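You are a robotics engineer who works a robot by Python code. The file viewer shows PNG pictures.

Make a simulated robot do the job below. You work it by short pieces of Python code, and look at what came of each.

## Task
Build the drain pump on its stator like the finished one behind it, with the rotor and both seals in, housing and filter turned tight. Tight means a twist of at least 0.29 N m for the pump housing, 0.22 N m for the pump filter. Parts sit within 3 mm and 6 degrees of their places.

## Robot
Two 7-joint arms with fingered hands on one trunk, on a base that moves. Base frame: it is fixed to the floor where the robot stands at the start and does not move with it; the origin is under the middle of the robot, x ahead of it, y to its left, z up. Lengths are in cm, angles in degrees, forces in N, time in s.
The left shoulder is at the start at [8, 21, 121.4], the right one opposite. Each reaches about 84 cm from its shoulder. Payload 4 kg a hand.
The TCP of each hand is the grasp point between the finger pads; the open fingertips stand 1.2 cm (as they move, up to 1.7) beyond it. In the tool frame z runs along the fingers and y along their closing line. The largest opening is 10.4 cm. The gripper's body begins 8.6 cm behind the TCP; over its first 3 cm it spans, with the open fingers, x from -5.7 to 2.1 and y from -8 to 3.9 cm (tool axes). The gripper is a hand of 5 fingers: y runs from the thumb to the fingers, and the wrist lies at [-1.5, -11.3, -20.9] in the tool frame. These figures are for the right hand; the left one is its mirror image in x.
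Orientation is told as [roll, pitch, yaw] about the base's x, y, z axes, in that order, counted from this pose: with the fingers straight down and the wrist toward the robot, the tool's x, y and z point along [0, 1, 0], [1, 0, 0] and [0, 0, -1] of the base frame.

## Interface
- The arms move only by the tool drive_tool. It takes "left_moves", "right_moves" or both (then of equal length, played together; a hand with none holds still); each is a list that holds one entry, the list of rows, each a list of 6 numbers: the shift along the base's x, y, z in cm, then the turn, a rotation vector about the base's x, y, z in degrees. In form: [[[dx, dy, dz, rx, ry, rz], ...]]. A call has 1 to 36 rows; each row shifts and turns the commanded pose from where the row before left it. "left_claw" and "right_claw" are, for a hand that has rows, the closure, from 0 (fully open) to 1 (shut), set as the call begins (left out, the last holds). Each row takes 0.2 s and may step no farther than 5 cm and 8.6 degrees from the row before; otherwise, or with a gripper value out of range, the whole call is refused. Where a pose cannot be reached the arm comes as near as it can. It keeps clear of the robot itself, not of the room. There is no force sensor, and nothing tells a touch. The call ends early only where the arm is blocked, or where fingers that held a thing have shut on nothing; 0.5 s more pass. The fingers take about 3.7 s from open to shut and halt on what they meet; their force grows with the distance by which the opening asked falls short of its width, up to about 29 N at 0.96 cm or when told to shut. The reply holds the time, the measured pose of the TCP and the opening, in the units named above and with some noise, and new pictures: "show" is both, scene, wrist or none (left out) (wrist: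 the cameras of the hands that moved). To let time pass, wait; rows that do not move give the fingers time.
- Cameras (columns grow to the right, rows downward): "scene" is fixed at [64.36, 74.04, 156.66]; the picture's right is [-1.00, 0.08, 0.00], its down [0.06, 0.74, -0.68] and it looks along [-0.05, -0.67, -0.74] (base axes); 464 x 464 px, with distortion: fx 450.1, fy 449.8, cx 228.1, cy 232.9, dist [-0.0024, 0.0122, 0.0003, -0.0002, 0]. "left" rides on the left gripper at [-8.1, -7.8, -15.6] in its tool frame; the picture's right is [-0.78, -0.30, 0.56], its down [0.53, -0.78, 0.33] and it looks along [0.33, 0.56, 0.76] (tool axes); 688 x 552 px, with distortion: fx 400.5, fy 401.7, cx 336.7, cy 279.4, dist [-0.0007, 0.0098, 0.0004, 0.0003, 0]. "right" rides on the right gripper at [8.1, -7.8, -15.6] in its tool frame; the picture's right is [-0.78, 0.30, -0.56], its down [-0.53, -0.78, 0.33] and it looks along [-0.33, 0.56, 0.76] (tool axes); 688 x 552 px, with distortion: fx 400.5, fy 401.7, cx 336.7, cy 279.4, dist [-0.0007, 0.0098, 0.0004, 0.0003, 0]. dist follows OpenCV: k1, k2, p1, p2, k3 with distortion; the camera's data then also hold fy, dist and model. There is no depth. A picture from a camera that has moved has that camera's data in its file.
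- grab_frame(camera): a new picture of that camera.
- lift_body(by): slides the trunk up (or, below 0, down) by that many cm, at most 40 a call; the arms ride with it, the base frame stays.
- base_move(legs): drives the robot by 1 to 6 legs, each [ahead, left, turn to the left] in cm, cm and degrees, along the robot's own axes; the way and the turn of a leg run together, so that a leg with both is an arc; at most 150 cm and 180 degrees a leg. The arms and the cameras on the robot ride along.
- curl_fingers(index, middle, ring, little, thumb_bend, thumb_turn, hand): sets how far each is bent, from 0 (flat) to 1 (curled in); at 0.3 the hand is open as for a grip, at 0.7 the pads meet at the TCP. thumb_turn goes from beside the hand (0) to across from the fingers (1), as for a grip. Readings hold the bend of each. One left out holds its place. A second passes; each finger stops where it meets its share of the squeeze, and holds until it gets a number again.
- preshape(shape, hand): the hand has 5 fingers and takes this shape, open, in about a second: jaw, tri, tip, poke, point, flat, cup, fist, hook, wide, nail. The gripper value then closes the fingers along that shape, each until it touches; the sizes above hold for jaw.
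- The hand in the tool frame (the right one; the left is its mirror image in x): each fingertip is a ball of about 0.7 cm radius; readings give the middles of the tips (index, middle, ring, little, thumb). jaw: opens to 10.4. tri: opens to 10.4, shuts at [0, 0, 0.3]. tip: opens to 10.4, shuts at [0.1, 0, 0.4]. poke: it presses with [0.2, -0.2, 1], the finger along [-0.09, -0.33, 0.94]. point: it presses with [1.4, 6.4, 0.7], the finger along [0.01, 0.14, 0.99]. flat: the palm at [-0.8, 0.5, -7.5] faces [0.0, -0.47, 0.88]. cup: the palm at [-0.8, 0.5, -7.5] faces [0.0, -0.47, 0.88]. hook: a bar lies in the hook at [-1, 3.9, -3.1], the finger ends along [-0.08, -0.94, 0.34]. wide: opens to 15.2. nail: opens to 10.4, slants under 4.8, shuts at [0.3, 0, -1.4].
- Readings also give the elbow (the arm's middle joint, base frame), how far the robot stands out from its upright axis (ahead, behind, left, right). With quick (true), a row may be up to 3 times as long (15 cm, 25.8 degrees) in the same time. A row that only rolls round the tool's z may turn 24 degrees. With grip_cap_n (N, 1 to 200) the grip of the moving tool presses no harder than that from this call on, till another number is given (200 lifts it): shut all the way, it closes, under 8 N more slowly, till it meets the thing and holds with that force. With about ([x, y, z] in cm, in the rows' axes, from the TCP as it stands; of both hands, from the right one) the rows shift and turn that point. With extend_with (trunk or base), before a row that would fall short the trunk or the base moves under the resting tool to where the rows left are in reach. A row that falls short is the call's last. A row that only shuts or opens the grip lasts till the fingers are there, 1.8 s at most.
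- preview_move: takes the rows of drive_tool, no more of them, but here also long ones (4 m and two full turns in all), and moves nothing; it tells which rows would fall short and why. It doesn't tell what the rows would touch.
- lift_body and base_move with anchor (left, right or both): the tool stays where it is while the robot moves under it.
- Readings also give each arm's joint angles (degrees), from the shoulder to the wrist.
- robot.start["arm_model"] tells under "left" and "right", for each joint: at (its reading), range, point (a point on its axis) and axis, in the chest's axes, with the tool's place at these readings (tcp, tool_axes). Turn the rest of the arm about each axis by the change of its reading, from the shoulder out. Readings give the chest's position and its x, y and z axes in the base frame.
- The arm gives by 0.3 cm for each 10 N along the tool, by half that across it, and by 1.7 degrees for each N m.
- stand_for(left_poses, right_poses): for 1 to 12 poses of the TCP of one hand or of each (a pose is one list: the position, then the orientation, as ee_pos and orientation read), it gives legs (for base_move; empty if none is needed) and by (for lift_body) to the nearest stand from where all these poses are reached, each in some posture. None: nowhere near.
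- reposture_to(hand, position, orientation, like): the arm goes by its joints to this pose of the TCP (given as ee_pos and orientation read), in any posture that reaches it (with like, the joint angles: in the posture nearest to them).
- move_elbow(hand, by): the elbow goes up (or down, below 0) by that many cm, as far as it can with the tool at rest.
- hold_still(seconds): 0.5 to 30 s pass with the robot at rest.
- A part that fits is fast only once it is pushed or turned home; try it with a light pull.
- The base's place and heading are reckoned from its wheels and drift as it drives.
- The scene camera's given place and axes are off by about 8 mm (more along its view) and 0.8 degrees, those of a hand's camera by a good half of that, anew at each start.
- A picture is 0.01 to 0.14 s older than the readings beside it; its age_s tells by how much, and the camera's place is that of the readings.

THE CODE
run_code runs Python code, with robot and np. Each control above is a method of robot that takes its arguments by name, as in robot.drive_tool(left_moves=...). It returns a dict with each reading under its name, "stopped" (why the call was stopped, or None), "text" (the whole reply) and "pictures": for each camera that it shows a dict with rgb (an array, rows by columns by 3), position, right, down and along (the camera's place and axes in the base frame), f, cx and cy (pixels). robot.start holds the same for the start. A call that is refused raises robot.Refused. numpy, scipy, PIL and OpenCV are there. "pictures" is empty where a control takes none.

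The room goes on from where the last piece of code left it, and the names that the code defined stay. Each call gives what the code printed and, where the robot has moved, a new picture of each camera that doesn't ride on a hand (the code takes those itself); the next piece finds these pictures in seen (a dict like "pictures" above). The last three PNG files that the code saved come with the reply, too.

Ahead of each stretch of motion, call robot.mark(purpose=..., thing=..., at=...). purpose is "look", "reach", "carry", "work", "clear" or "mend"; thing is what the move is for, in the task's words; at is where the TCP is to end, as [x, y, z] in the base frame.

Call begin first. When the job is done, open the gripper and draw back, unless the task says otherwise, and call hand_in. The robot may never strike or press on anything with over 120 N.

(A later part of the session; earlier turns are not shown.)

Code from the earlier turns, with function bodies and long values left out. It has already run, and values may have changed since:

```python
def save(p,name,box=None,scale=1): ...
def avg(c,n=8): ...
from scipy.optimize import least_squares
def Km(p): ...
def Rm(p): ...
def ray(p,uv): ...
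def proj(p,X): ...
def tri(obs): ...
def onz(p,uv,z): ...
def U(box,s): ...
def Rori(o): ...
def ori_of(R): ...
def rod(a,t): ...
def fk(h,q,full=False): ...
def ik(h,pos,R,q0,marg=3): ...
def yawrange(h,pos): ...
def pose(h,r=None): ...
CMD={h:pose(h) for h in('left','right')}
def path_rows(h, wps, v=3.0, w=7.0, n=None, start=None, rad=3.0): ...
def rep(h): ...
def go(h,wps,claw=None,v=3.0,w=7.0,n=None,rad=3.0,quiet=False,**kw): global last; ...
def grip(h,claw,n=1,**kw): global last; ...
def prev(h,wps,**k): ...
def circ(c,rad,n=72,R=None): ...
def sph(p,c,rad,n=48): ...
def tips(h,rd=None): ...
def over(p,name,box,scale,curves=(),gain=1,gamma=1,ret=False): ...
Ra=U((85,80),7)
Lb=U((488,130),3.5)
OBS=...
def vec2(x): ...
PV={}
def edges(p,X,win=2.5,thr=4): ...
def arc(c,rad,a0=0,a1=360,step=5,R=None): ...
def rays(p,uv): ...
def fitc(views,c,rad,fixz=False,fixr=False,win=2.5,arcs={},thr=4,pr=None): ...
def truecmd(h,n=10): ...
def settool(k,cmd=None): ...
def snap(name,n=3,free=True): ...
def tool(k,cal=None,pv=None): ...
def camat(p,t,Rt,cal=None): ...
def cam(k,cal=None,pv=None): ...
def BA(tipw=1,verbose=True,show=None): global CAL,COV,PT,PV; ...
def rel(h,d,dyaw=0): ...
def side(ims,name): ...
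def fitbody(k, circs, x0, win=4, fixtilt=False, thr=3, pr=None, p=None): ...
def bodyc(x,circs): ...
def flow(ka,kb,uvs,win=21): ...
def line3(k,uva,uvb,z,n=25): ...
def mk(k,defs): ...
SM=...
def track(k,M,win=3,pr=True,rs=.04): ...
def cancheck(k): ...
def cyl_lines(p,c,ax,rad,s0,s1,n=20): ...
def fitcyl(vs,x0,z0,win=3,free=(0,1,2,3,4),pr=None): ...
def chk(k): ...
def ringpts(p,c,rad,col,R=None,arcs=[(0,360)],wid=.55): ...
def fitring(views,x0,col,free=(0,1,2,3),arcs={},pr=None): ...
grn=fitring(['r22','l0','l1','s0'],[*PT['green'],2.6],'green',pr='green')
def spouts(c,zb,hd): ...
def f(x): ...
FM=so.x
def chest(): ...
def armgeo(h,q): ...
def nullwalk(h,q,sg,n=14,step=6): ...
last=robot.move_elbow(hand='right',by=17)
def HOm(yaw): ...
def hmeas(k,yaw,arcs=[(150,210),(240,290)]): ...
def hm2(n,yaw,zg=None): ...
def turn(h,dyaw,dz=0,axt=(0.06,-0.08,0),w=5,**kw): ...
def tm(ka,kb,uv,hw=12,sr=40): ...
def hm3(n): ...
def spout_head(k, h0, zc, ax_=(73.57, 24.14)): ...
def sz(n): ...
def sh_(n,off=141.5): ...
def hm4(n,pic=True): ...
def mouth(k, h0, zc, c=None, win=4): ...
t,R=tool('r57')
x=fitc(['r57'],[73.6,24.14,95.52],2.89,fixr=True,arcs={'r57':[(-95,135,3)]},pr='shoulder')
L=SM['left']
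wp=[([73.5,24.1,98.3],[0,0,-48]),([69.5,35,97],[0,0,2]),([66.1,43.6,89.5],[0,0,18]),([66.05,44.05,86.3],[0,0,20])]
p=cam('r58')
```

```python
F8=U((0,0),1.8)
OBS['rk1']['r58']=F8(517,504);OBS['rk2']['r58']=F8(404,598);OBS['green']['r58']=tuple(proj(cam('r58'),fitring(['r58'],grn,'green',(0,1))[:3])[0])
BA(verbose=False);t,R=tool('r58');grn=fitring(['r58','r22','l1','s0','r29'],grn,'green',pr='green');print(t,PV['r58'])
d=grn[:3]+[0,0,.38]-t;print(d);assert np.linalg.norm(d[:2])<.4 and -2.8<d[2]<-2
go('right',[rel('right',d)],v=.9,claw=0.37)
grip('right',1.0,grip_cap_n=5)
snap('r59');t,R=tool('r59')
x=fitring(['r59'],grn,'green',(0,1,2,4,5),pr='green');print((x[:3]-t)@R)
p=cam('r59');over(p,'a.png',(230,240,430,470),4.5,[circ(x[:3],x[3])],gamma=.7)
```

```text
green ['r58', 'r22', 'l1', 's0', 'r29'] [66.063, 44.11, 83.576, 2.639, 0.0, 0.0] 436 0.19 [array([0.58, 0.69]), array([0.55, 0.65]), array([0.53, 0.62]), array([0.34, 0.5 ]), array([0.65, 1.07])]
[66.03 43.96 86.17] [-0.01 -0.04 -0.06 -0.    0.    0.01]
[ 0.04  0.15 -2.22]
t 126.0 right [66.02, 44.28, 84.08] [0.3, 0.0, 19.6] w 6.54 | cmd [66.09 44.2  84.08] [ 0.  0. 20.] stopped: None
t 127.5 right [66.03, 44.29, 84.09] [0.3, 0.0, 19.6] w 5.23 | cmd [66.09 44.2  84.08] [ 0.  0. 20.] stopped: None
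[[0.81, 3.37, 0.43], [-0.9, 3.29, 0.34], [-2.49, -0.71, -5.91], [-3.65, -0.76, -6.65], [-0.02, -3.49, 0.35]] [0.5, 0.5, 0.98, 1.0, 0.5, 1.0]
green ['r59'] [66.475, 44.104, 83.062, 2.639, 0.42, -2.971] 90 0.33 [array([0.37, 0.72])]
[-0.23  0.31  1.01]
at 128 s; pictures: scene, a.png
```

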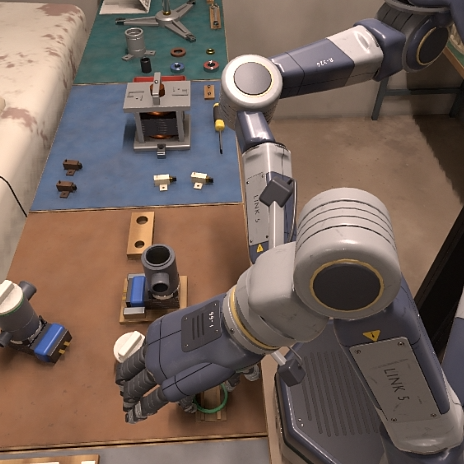

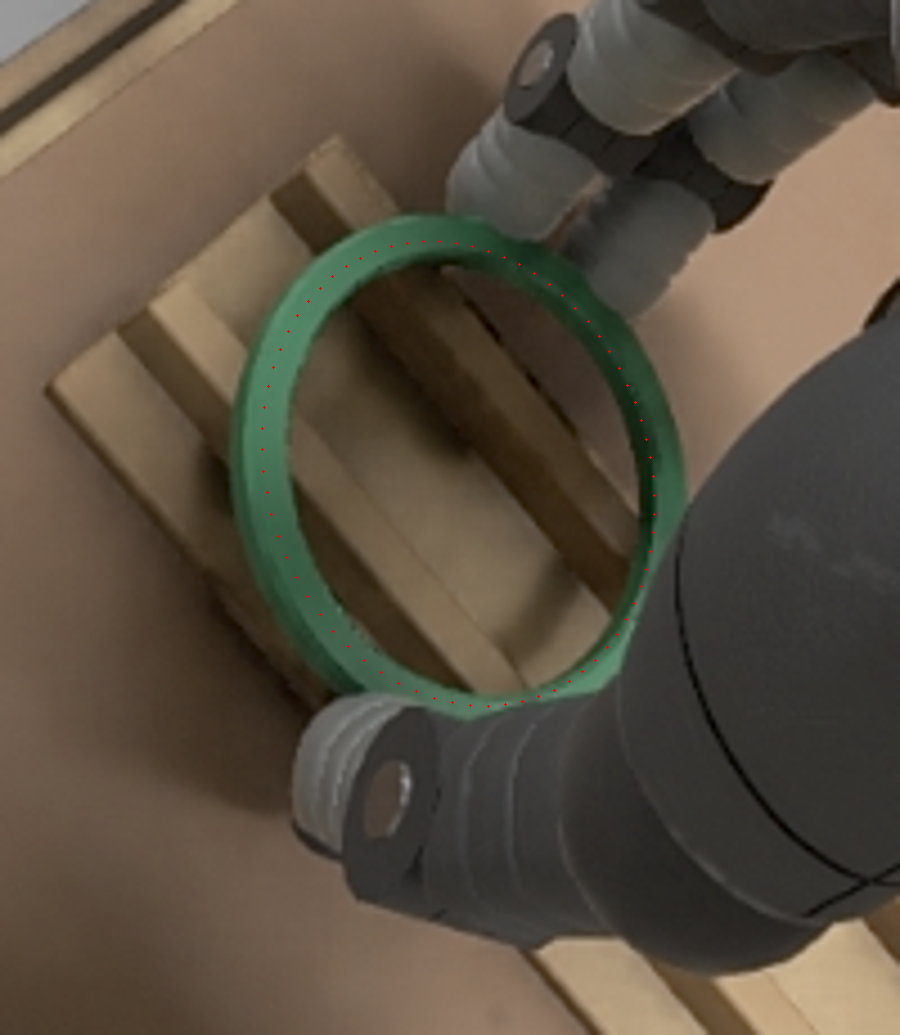

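```python
robot.mark(purpose='carry',thing='green seal',at=[73.6,24.15,96.2])
c=CMD['right'][0]
go('right',[(c+[0,-.3,5],[0,0,20]),([69.5,34,97.5],[0,0,17]),([72.6,26.5,98.6],[0,0,15]),([73.58,24.15,97.4],[0,0,15])],v=2.1,rad=2.5)
print(last['right_fingertips'])
def gm(n,yaw=15):
    k='r%d'%n;sk='s%d'%n;snap(k);snap(sk);t,R=tool(k)
    x=fitring([k,sk],[*(t+R@[-.05,0,.45]),2.64],'green',(0,1,2,4,5),arcs={k:[(yaw-65,yaw+150)],sk:[(yaw+45,yaw+155),(yaw+205,yaw+310)]},pr='green');print((x[:3]-t)@R,t)
    over(cam(k),'a.png',(200,240,430,470),4.5,[circ(x[:3],x[3],72,vec2([x[4],x[5],0])),np.array([PT[n] for n in['b2','sb_nl','st_nl','post_nl','sb_nr']])],gamma=.6)
    over(cam(sk),'b.png',(120,215,200,295),10,[circ(x[:3],x[3],24,vec2([x[4],x[5],0]))],gamma=.7)
    return x
x=gm(60)
```

```text
t 131.6 right [73.63, 24.27, 97.42] [0.1, 0.0, 15.0] w 5.17 | cmd [73.58 24.15 97.4 ] [ 0.  0. 15.] stopped: None
[[0.85, 3.3, 0.36], [-0.9, 3.29, 0.34], [-2.48, -0.59, -6.28], [-3.67, -0.7, -6.94], [-0.02, -3.49, 0.35]]
green ['r60', 's60'] [73.681, 24.126, 96.833, 2.64, 0.027, -1.22] 73 0.23 [array([0.6 , 0.85]), array([0.31, 0.37])]
[-0.06  0.01  0.55] [73.65 24.18 97.38]
at 132 s; pictures: scene, a.png, b.png
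```

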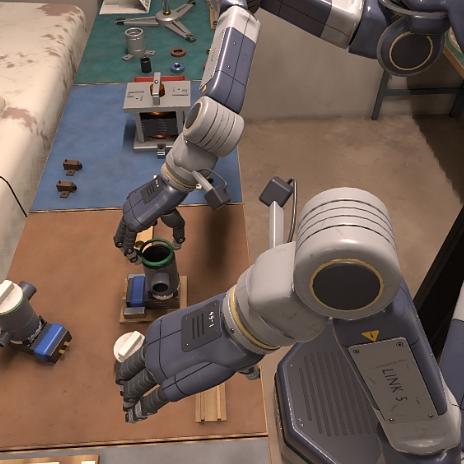

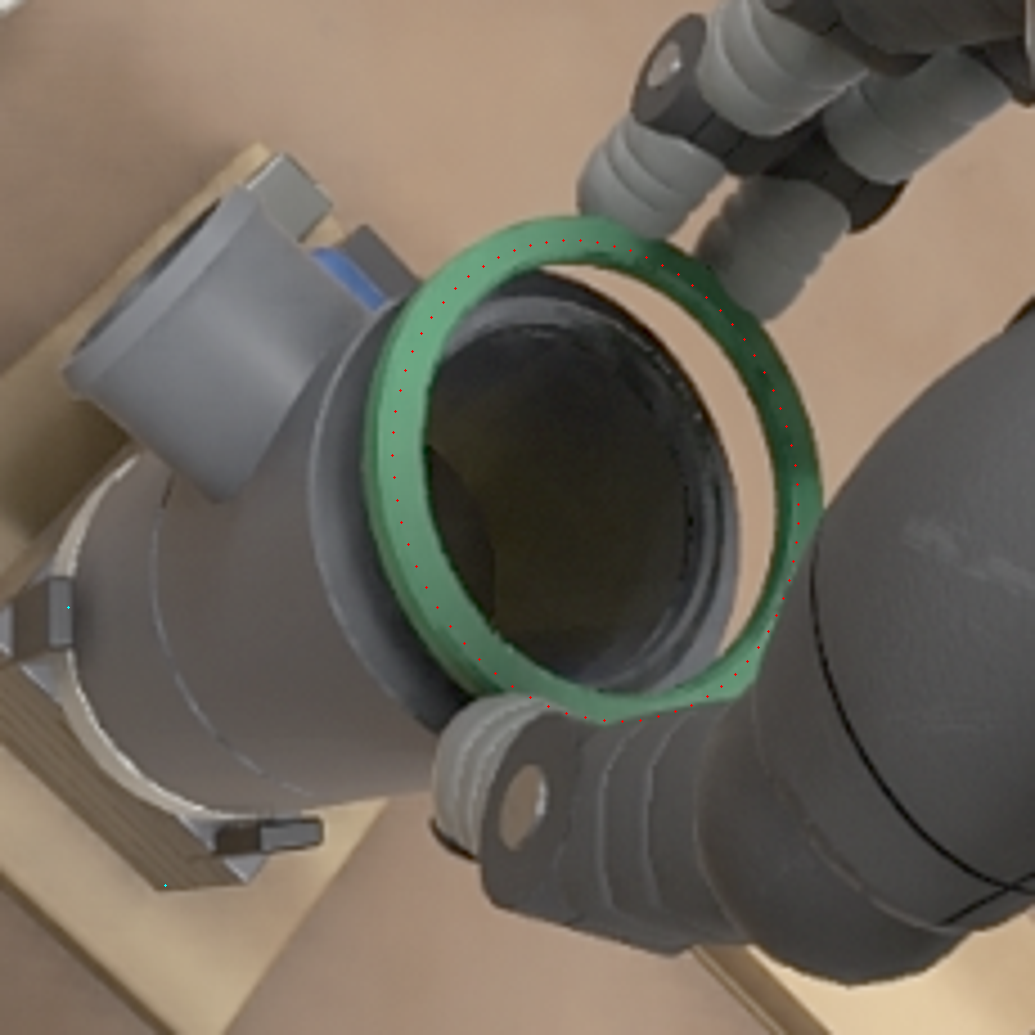

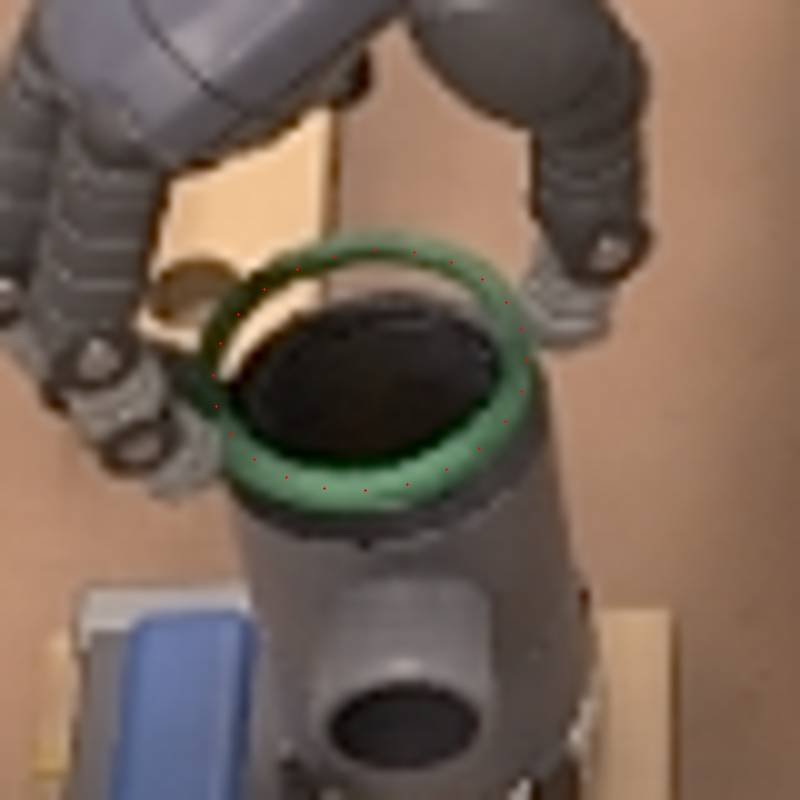

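```python
hs=fitc(['r60','s58'],[73.6,24.14,95.5],2.89,fixr=True,arcs={'r60':[(-95,20,3),(100,180,3)],'s58':[(170,370,3)]},pr='shoulder')
lip=fitc(['s58'],[*hs[:2],95.98],2.07,fixz=True,pr='lip')
d=hs[:2]-x[:2];print(d,hs[2]+.2-x[2]);assert np.linalg.norm(d)<.3
c,R=CMD['right'];Rn=vec2([0,.8,0])@R
go('right',[(c+[d[0],d[1],-.4],Rn),(c+[d[0],d[1],hs[2]+.22-x[2]],Rn)],v=.25,rad=.02)
print(last['right_fingertips'])
x=gm(61)
```

```text
shoulder ['r60', 's58'] [73.718, 24.004, 95.242, 2.89] n 94 med px 0.11
lip ['s58'] [73.656, 24.071, 95.98, 2.041] n 72 med px 0.11
[ 0.04 -0.12] -1.3910686350351682
t 133.2 right [73.59, 23.99, 96.23] [0.4, 0.2, 15.1] w 5.18 | cmd [73.62 24.03 96.03] [ 0.21  0.77 15.  ] stopped: None
[[0.85, 3.3, 0.36], [-0.9, 3.29, 0.34], [-2.48, -0.59, -6.28], [-3.67, -0.7, -6.94], [-0.02, -3.49, 0.35]]
green ['r61', 's61'] [73.635, 24.025, 95.692, 2.64, 0.339, -1.297] 95 0.19 [array([0.54, 0.77]), array([0.32, 0.97])]
[-0.05  0.02  0.43] [73.61 24.07 96.12]
at 133 s; pictures: scene, a.png, b.png
```

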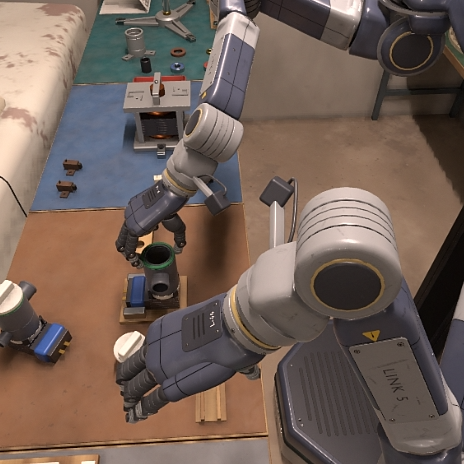

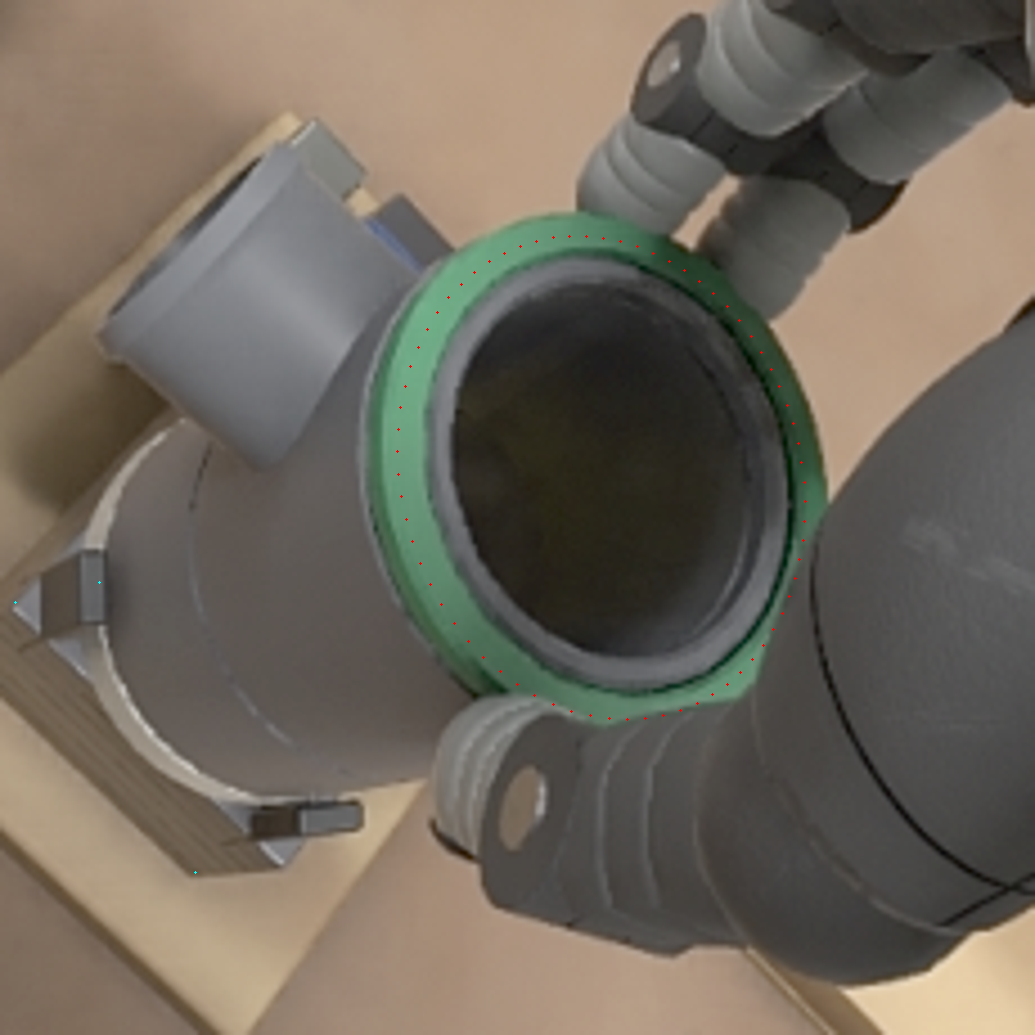

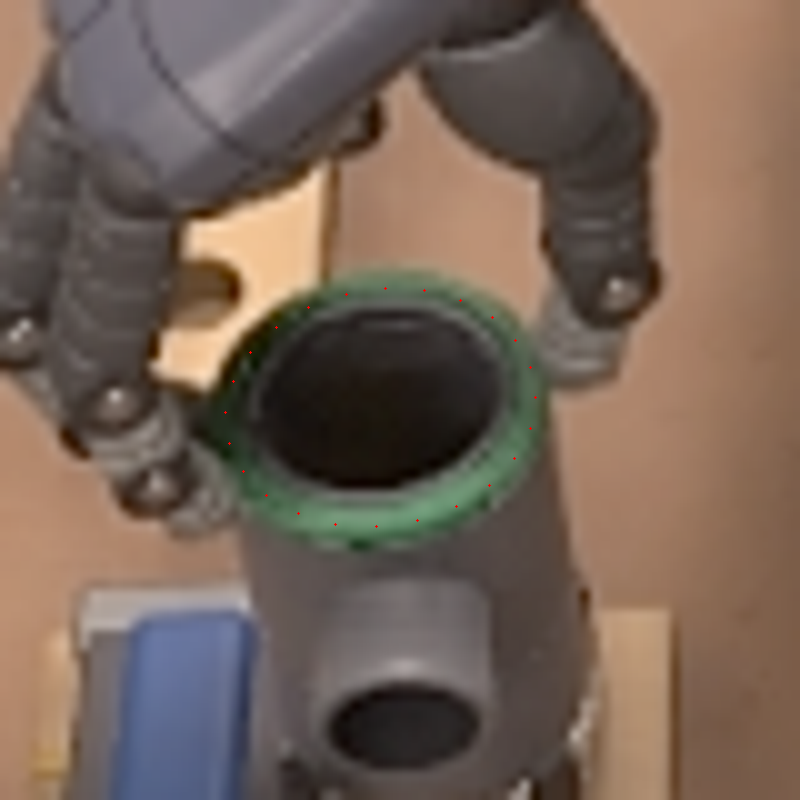

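```python
robot.mark(purpose='clear',thing='green seal',at=[73.6,24.1,98.5])
grip('right',0.36)
snap('r62');snap('s62')
fitring(['r62','s62'],x,'green',(0,1,2,4,5),arcs={'r62':[(-50,165)],'s62':[(0,360)]},pr='green')
fd=fitc(['l0','l1','r22','r7','r1','s0'],[78.9,36.07,86.4],2.9,win=3,pr='filter disc')
fb=fitc(['r15','r22','r9','r8'],[78.9,36.07,82.1],1.9,win=3,arcs={'r15':[(190,300)],'r22':[(90,220)],'r9':[(130,250)],'r8':[(130,250)]},pr='filter foot')
def bar(c,zt,hd,L=2.5,Wd=.6,hh=1.5):
    Rb_=vec2([0,0,hd]);cs=[np.r_[c,zt]+Rb_@[a*L,b*Wd,0] for a,b in[(1,1),(1,-1),(-1,-1),(-1,1)]]
    return [np.linspace(cs[i],cs[(i+1)%4],12) for i in range(4)]
e=[onz(cam('l1'),Lb(*u),PT['filter'][2]) for u in[(241,241),(451,223)]];print(e,np.degrees(np.arctan2(*(e[0]-e[1])[1::-1])),np.linalg.norm(e[0]-e[1]),PT['filter'])
hd=np.degrees(np.arctan2(*(e[0]-e[1])[1::-1]))
e=[onz(cam('r1'),Ra(*u),96.85) for u in[(657,93),(842,361)]];print('model bar',e,np.degrees(np.arctan2(*(e[0]-e[1])[1::-1])))
cv_=[np.concatenate(bar(PT['filter'][:2],PT['filter'][2],hd)),circ(fd[:3],fd[3]),circ(fd[:3]-[0,0,.6],fd[3],36),circ(fb[:3],fb[3],36)]
side([over(cam('r22'),None,(325,115,445,240),6,cv_,ret=True),over(cam('r15'),None,(100,0,215,85),6,cv_,ret=True)],'a.png')
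over(cam('r62'),'b.png',(200,240,430,470),4,gamma=.6)
```

```text
t 134.7 right [73.61, 23.99, 95.91] [0.2, 0.4, 14.9] w 6.69 | cmd [73.62 24.03 96.03] [ 0.21  0.77 15.  ] stopped: None
[[0.92, 4.13, 0.43], [-0.85, 3.99, 0.43], [-2.52, -0.52, -5.7], [-3.59, -0.91, -6.32], [0.03, -4.09, 0.33]] [0.44, 0.44, 0.96, 0.97, 0.45, 0.99]
green ['r62', 's62'] [73.737, 24.008, 95.707, 2.64, 0.411, -1.591] 138 0.24 [array([0.55, 0.78]), array([0.27, 1.03])]
filter disc ['l0', 'l1', 'r22', 'r7', 'r1', 's0'] [78.887, 36.153, 86.624, 2.906] n 350 med px 0.25
filter foot ['r15', 'r22', 'r9', 'r8'] [78.867, 35.994, 82.249, 1.874] n 78 med px 0.41
[array([80.34, 38.05, 87.92]), array([77.57, 34.24, 87.92])] 53.91887583575961 4.707652445366983 [78.91 36.09 87.92]
model bar [array([99.23, 32.62, 96.85]), array([97.13, 28.36, 96.85])] 63.81356442651912
at 135 s; pictures: scene, a.png, b.png
```

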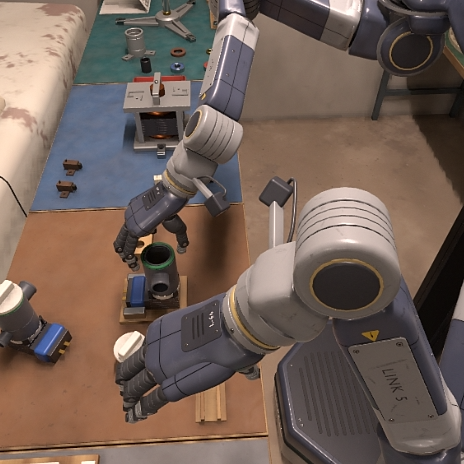

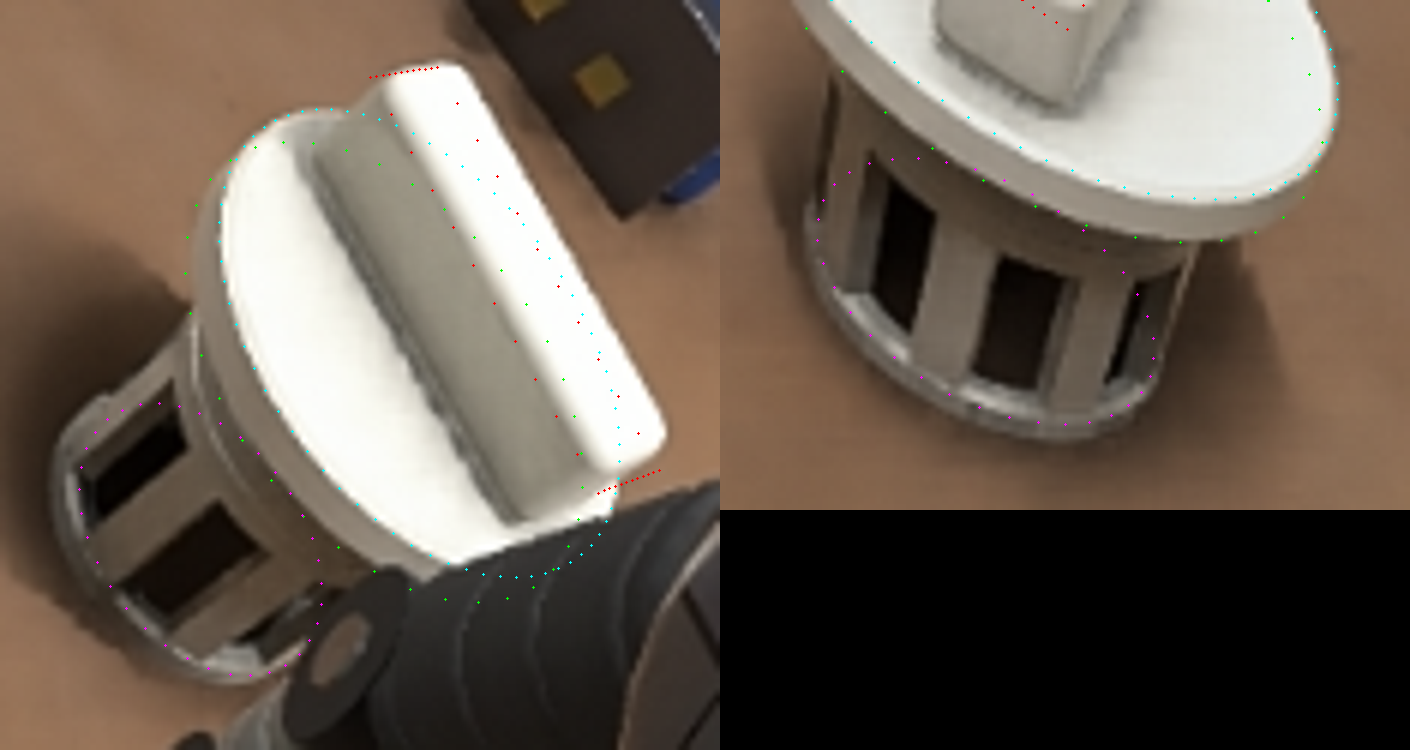

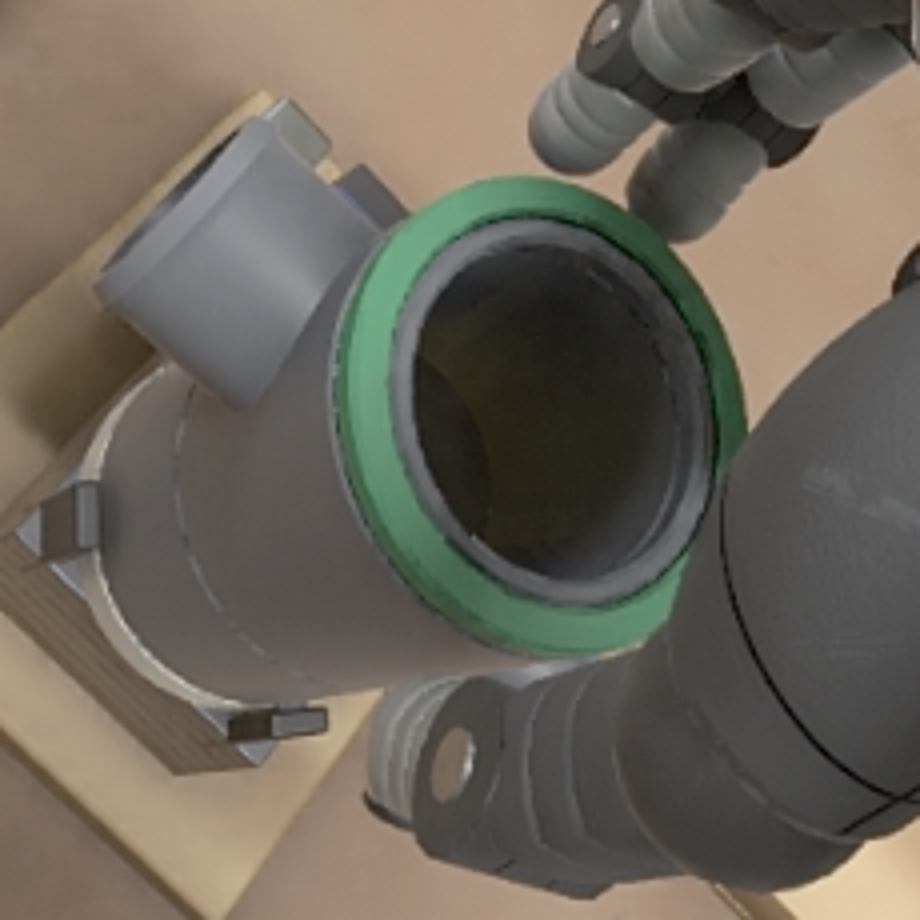

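```python
wp=[([73.7,24.2,99],[0,0,20]),([78.9,36.0,98],[0,0,52]),([78.9,36.08,90.3],[0,0,54])]
prev('right',wp+[([78.9,36.08,87.7],[0,0,54]),([78.9,36.08,103],[0,0,60]),([73.6,24.1,103],[0,0,105])],v=4,w=10)
robot.mark(purpose='reach',thing='pump filter',at=[78.9,36.1,87.75])
go('right',wp,v=2.2,w=7.5,rad=2.0,claw=.41)
print(last['right_fingertips'],last['right_joint angles'],last['right_elbow'])
snap('r63');snap('s63');snap('l63',free=False)
t,R=tool('r63');fd=fitc(['r63','l1','s0','r22'],[78.9,36.1,86.6],2.9,win=3,pr='filter disc');f1=fitc(['r63'],fd[:3],2.9,fixr=True,pr='r63');f2=fitc(['r63'],fd[:3],2.9,fixz=True,pr='r63');print(t)
over(cam('r63'),'a.png',(230,240,430,470),4.5,[np.concatenate(bar(f2[:2],f2[2]+1.5,54,2.38)),circ(f2[:3],f2[3])])
over(cam('s63'),'b.png',(80,220,220,380),5.5)
over(cam('l63'),'c.png',(400,50,688,330),3)
```

```text
every row is in reach
right fingertips at the last pose, as now bent (base frame): [[71.7, 27.8, 102.5], [73.4, 28.1, 102.5], [76.2, 24.1, 108.6], [77.3, 24.1, 109.2], [74.6, 20.1, 102.6]]
t 137.6 right [78.79, 36.13, 90.1] [0.0, -0.3, 54.0] w 6.13 | cmd [78.9  36.08 90.3 ] [ 0.  0. 54.] stopped: None
[[0.81, 3.84, 0.4], [-0.87, 3.75, 0.46], [-2.52, -0.72, -5.5], [-3.72, -0.75, -6.23], [0.0, -3.92, 0.23]] [-2.4, 82.7, -101.0, 54.3, 87.0, -39.6, 5.3] [58.85, 0.3, 118.16]
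filter disc ['r63', 'l1', 's0', 'r22'] [78.964, 36.107, 86.556, 2.905] n 248 med px 0.35
r63 ['r63'] [78.94, 36.078, 86.605, 2.9] n 61 med px 0.13
r63 ['r63'] [78.97, 36.083, 86.556, 2.907] n 61 med px 0.13
[78.85 36.11 90.12]
at 138 s; pictures: scene, a.png, b.png, c.png
```

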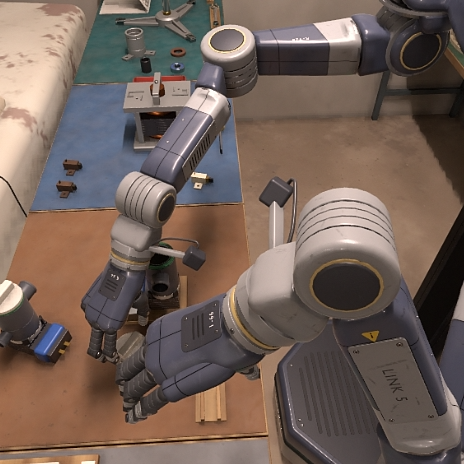

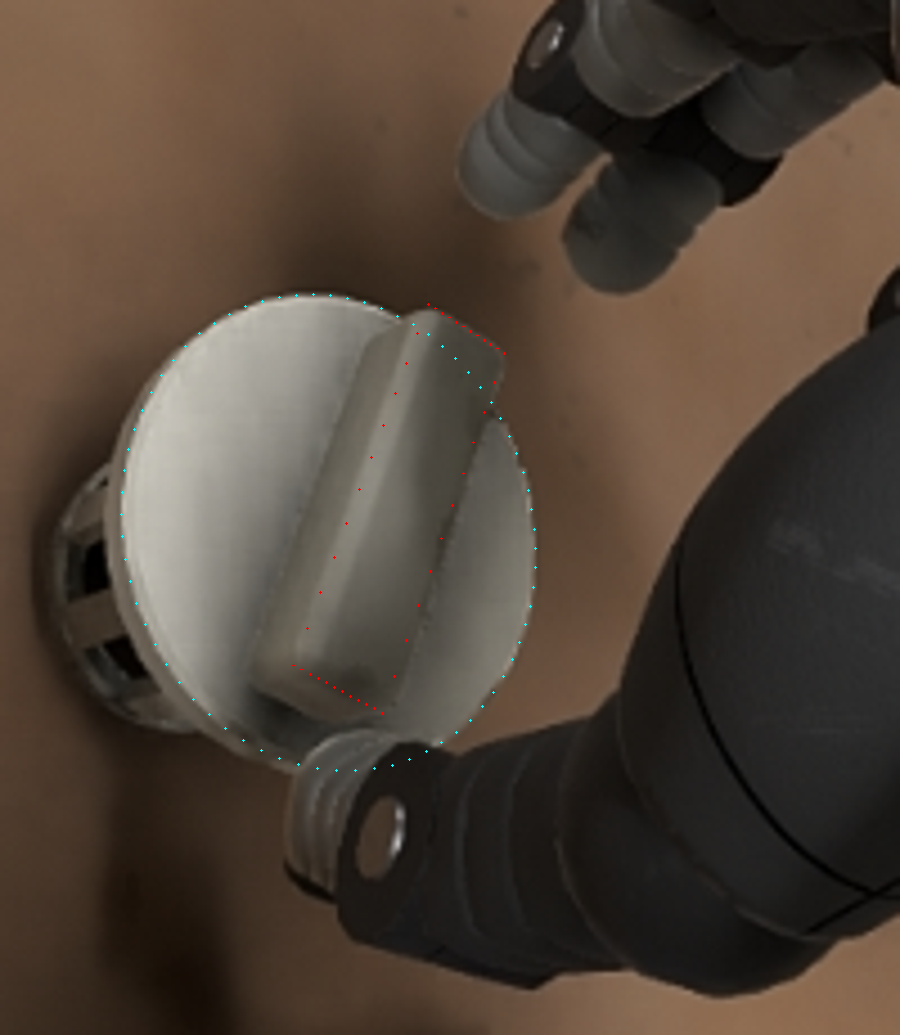

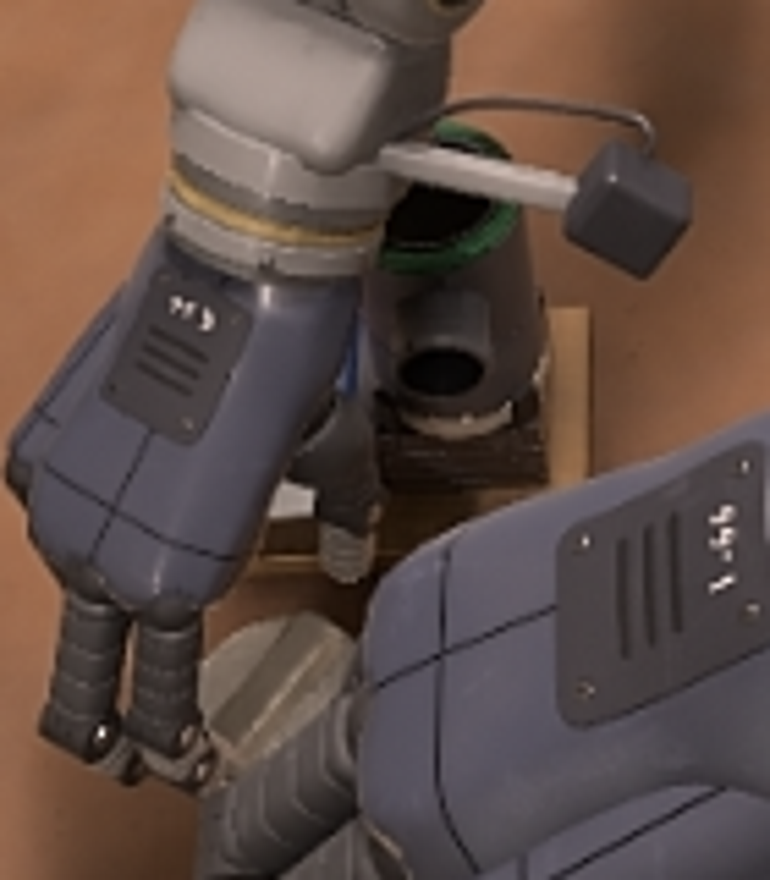

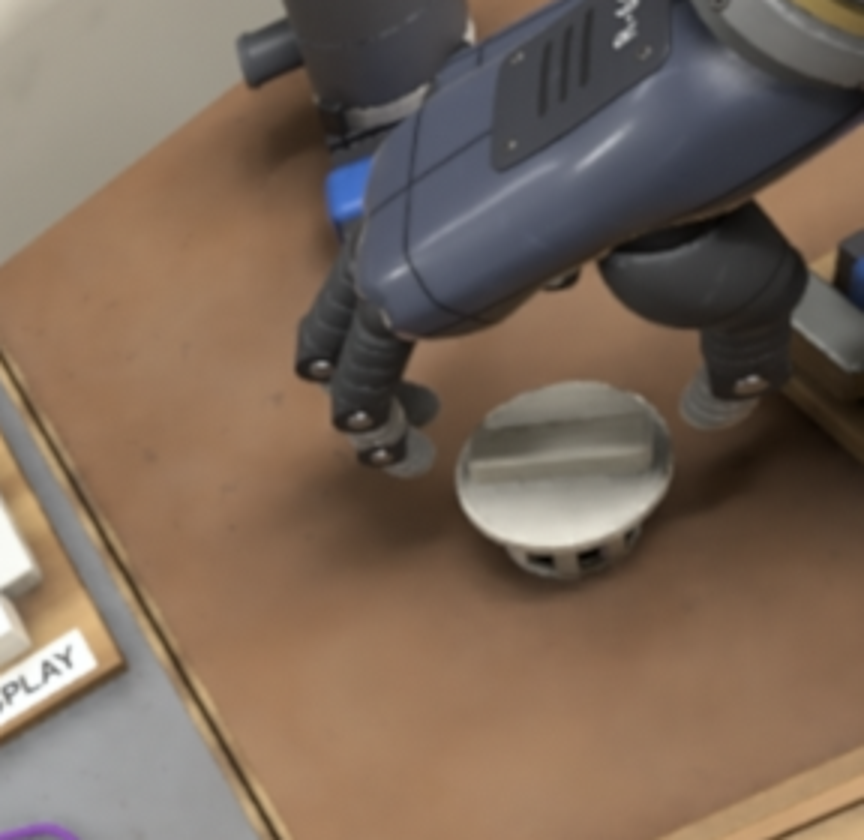

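```python
go('right',[rel('right',[.1,-.03,-2.3])],v=.9)
grip('right',1.0,grip_cap_n=22)
snap('r64');snap('l64',free=False);t,R=tool('r64')
def FIm(y): return [(0,2.905,y+25,y+160),(0,2.905,y-75,y-35),(-4.55,1.95,y+112,y+160)]
x=fitbody('r63',FIm(54),[78.95,36.08,86.58,0,0],pr='before')
x=fitbody('r64',FIm(54),[78.95,36.08,86.58,0,0],pr='filter');print((x[:3]-t)@R)
over(cam('r64'),'a.png',(230,240,430,470),4.5,bodyc(x,FIm(54)),gamma=.6)
over(cam('l64'),'c.png',(500,120,688,280),5)
```

```text
t 138.9 right [79.1, 36.0, 87.84] [0.1, -0.2, 54.0] w 6.13 | cmd [79.   36.05 88.  ] [ 0.  0. 54.] stopped: None
t 140.6 right [78.95, 36.07, 87.95] [0.1, -0.2, 54.0] w 3.41 | cmd [79.   36.05 88.  ] [ 0.  0. 54.] stopped: None
[[1.12, 3.08, 0.46], [-1.03, 1.42, 0.08], [-2.56, -0.71, -6.08], [-3.63, -0.76, -6.66], [-0.26, -2.39, 0.26]] [0.51, 0.68, 0.99, 1.0, 0.58, 1.0]
before r63 [79.151, 36.153, 86.245, 0.231, -1.856] n 73 med 0.18
filter r64 [78.656, 36.223, 87.272, 0.823, 0.619] n 58 med 0.22
[ 0.37 -0.06  0.65]
at 141 s; pictures: scene, a.png, c.png
```

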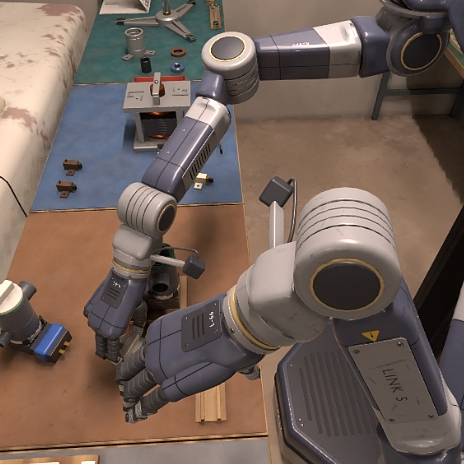

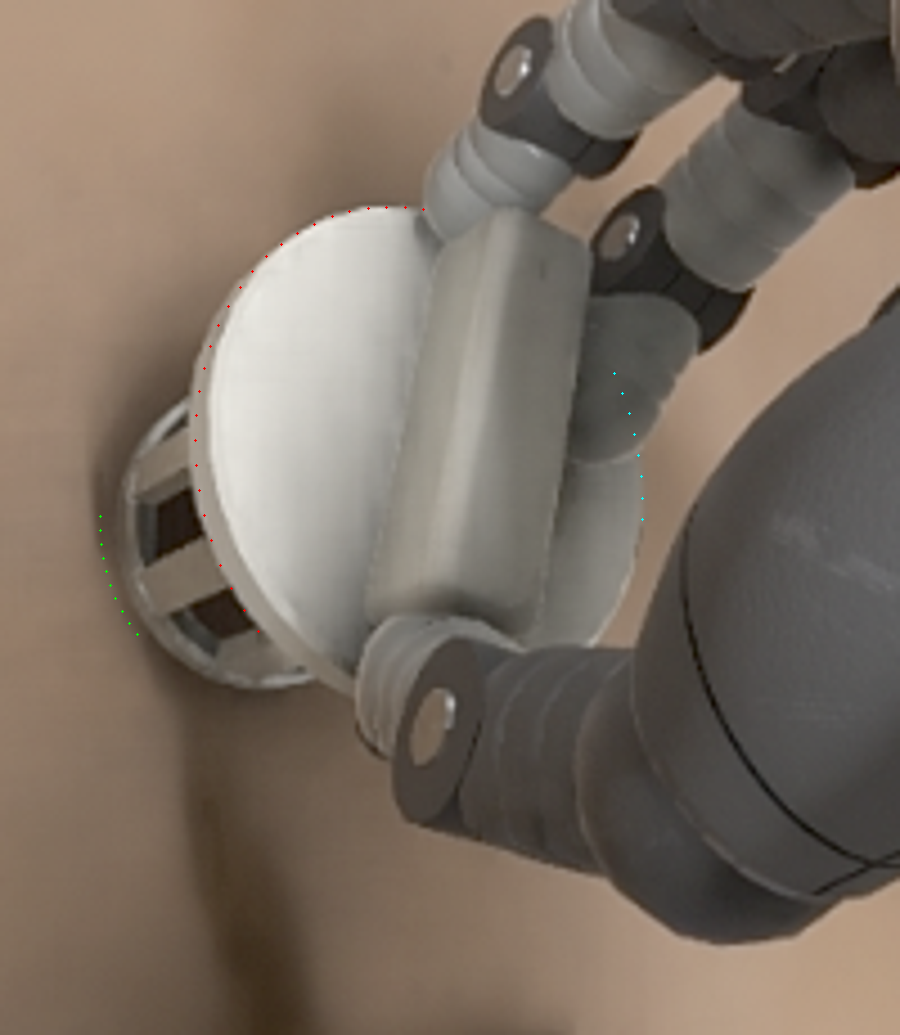

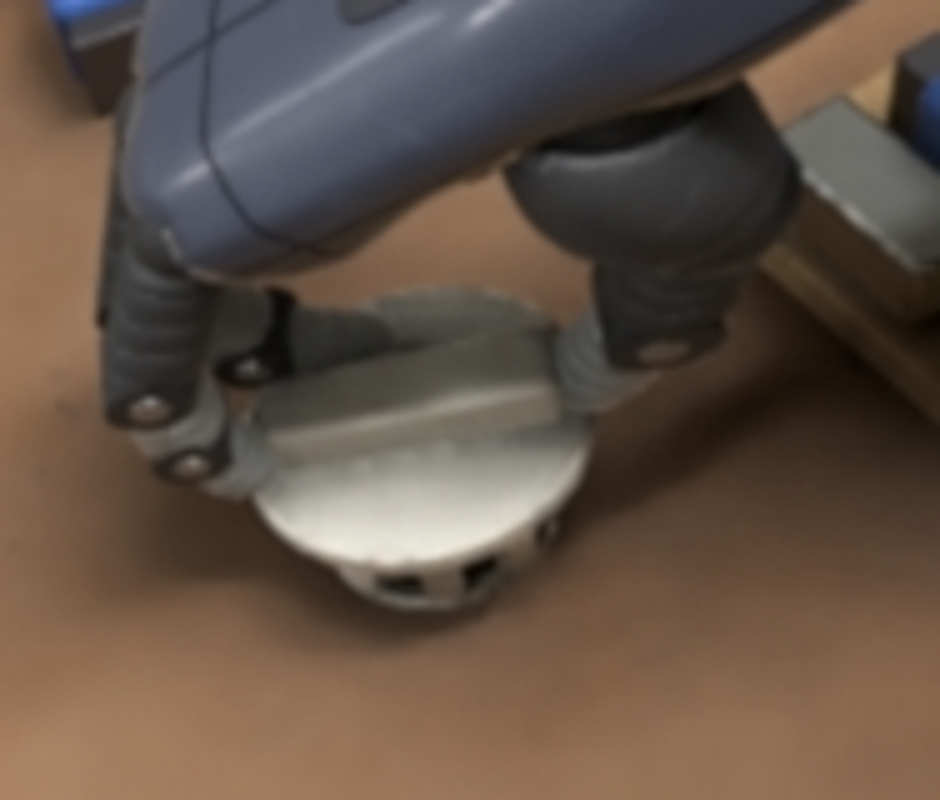

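```python
robot.mark(purpose='mend',thing='pump filter',at=[79.0,36.2,86.7])
grip('right',0.3)
snap('r65');snap('l65',free=False);snap('s65');t,R=tool('r65')
over(cam('r65'),'a.png',(230,240,430,470),4.5,[circ([78.95,36.08,86.58],2.9)],gamma=.6)
over(cam('l65'),'c.png',(500,120,688,280),5,[circ([78.95,36.08,86.58],2.9)])
```

```text
t 142.1 right [78.95, 36.08, 87.86] [0.1, -0.2, 54.0] w 7.28 | cmd [79.   36.05 88.  ] [ 0.  0. 54.] stopped: None
[[0.94, 4.39, 0.39], [-0.92, 4.29, 0.33], [-2.43, -0.71, -5.75], [-3.66, -0.7, -6.26], [0.02, -4.41, 0.27]] [0.42, 0.42, 0.96, 0.97, 0.41, 0.99]
at 142 s; pictures: scene, a.png, c.png
```

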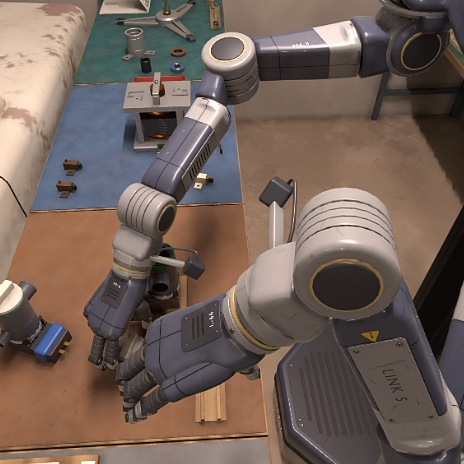

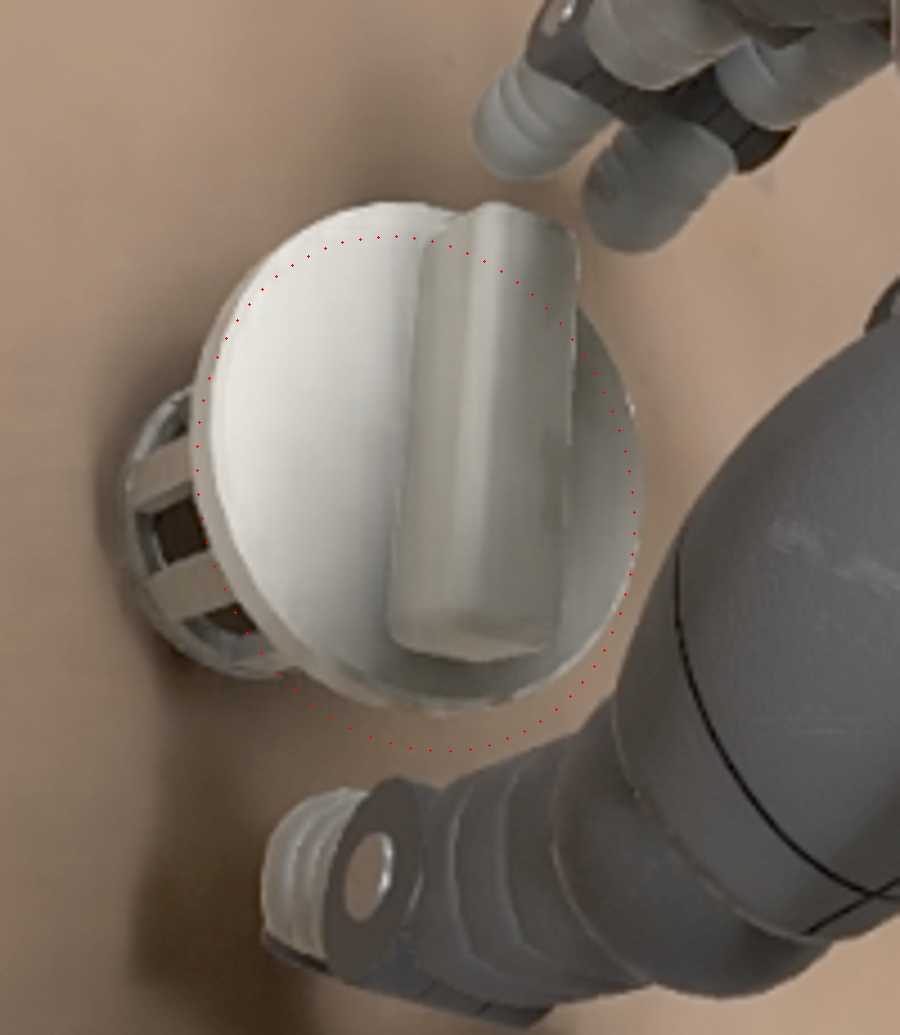

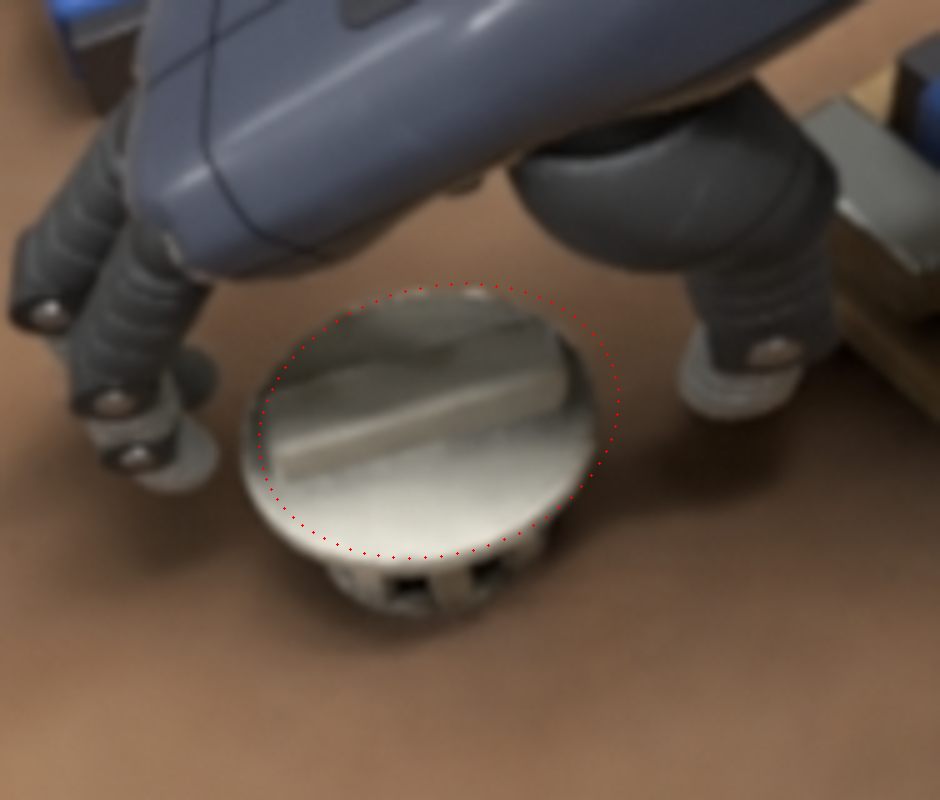

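```python
f2=fitc(['r65'],[79.2,36.42,86.58],2.905,fixz=True,fixr=True,arcs={'r65':[(85,230,3),(260,380,3)]},win=3,pr='r65');fitc(['l65'],f2[:3],2.905,fixz=True,pr='l65')
def barhead(k,c,hd,win=4):
    p=cam(k);x=np.array([hd,0.])
    sg=1 if (vec2([0,0,hd]).T@(p['position']-c))[1]>0 else -1
    for it in range(3):
        Rb_=vec2([0,0,x[0]]);L=c+np.c_[np.linspace(-1.9,1.9,25),np.full(25,sg*.62+x[1]),np.zeros(25)]@Rb_.T
        Y=(np.array([onz(p,u,c[2]) for u in edges(p,L,max(2,win/(1+it)),1.5)])-c)@Rb_
        so=least_squares(lambda y:Y[:,1]-sg*.62-y[1]-np.radians(y[0])*Y[:,0],[0,x[1]],loss='cauchy',f_scale=.03);x=np.array([x[0]+so.x[0],so.x[1]])
    return x
print('bar',barhead('r65',f2[:3],66))
d=f2[:3]+[0,0,.1]+.03*R[:,1]-t;print(d);assert np.linalg.norm(d[:2])<.7
go('right',[rel('right',[d[0],d[1],-.3]),rel('right',d)],v=.6,rad=.1)
grip('right',1.0,grip_cap_n=12)
snap('r66');snap('l66',free=False);t,R=tool('r66')
x=fitbody(['r66','l66'],[[(0,2.905,85,215),(0,2.905,-45,10)],[(0,2.905,100,200),(0,2.905,-80,20)]],[*f2[:3],0,0],win=2,pr='filter');print((x[:3]-t)@R,barhead('r66',x[:3],66))
over(cam('r66'),'a.png',(230,240,430,470),4.5,[circ(x[:3],2.905,72,vec2([x[3],x[4],0]))],gamma=.6)
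over(cam('l66'),'c.png',(500,120,688,280),5)
```

```text
r65 ['r65'] [79.191, 36.483, 86.58, 2.905] n 83 med px 0.21
l65 ['l65'] [79.014, 36.449, 86.58, 2.882] n 70 med px 0.22
bar [69.8  -0.11]
[ 0.23  0.44 -1.18]
t 143.2 right [79.18, 36.39, 86.65] [0.1, -0.2, 54.0] w 7.27 | cmd [79.23 36.49 86.82] [ 0.  0. 54.] stopped: None
t 145.1 right [79.18, 36.41, 86.67] [0.1, -0.2, 54.0] w 4.89 | cmd [79.23 36.49 86.82] [ 0.  0. 54.] stopped: None
[[0.91, 2.96, 0.46], [-0.94, 2.9, 0.41], [-2.49, -0.72, -6.06], [-3.62, -0.84, -6.68], [0.03, -3.54, 0.27]] [0.52, 0.53, 0.99, 1.0, 0.51, 1.0]
filter ['r66', 'l66'] [79.028, 36.401, 86.497, -0.281, 1.414] n 120 med 0.22
[ 0.13 -0.17  0.19] [65.26 -0.04]
at 145 s; pictures: scene, a.png, c.png
```

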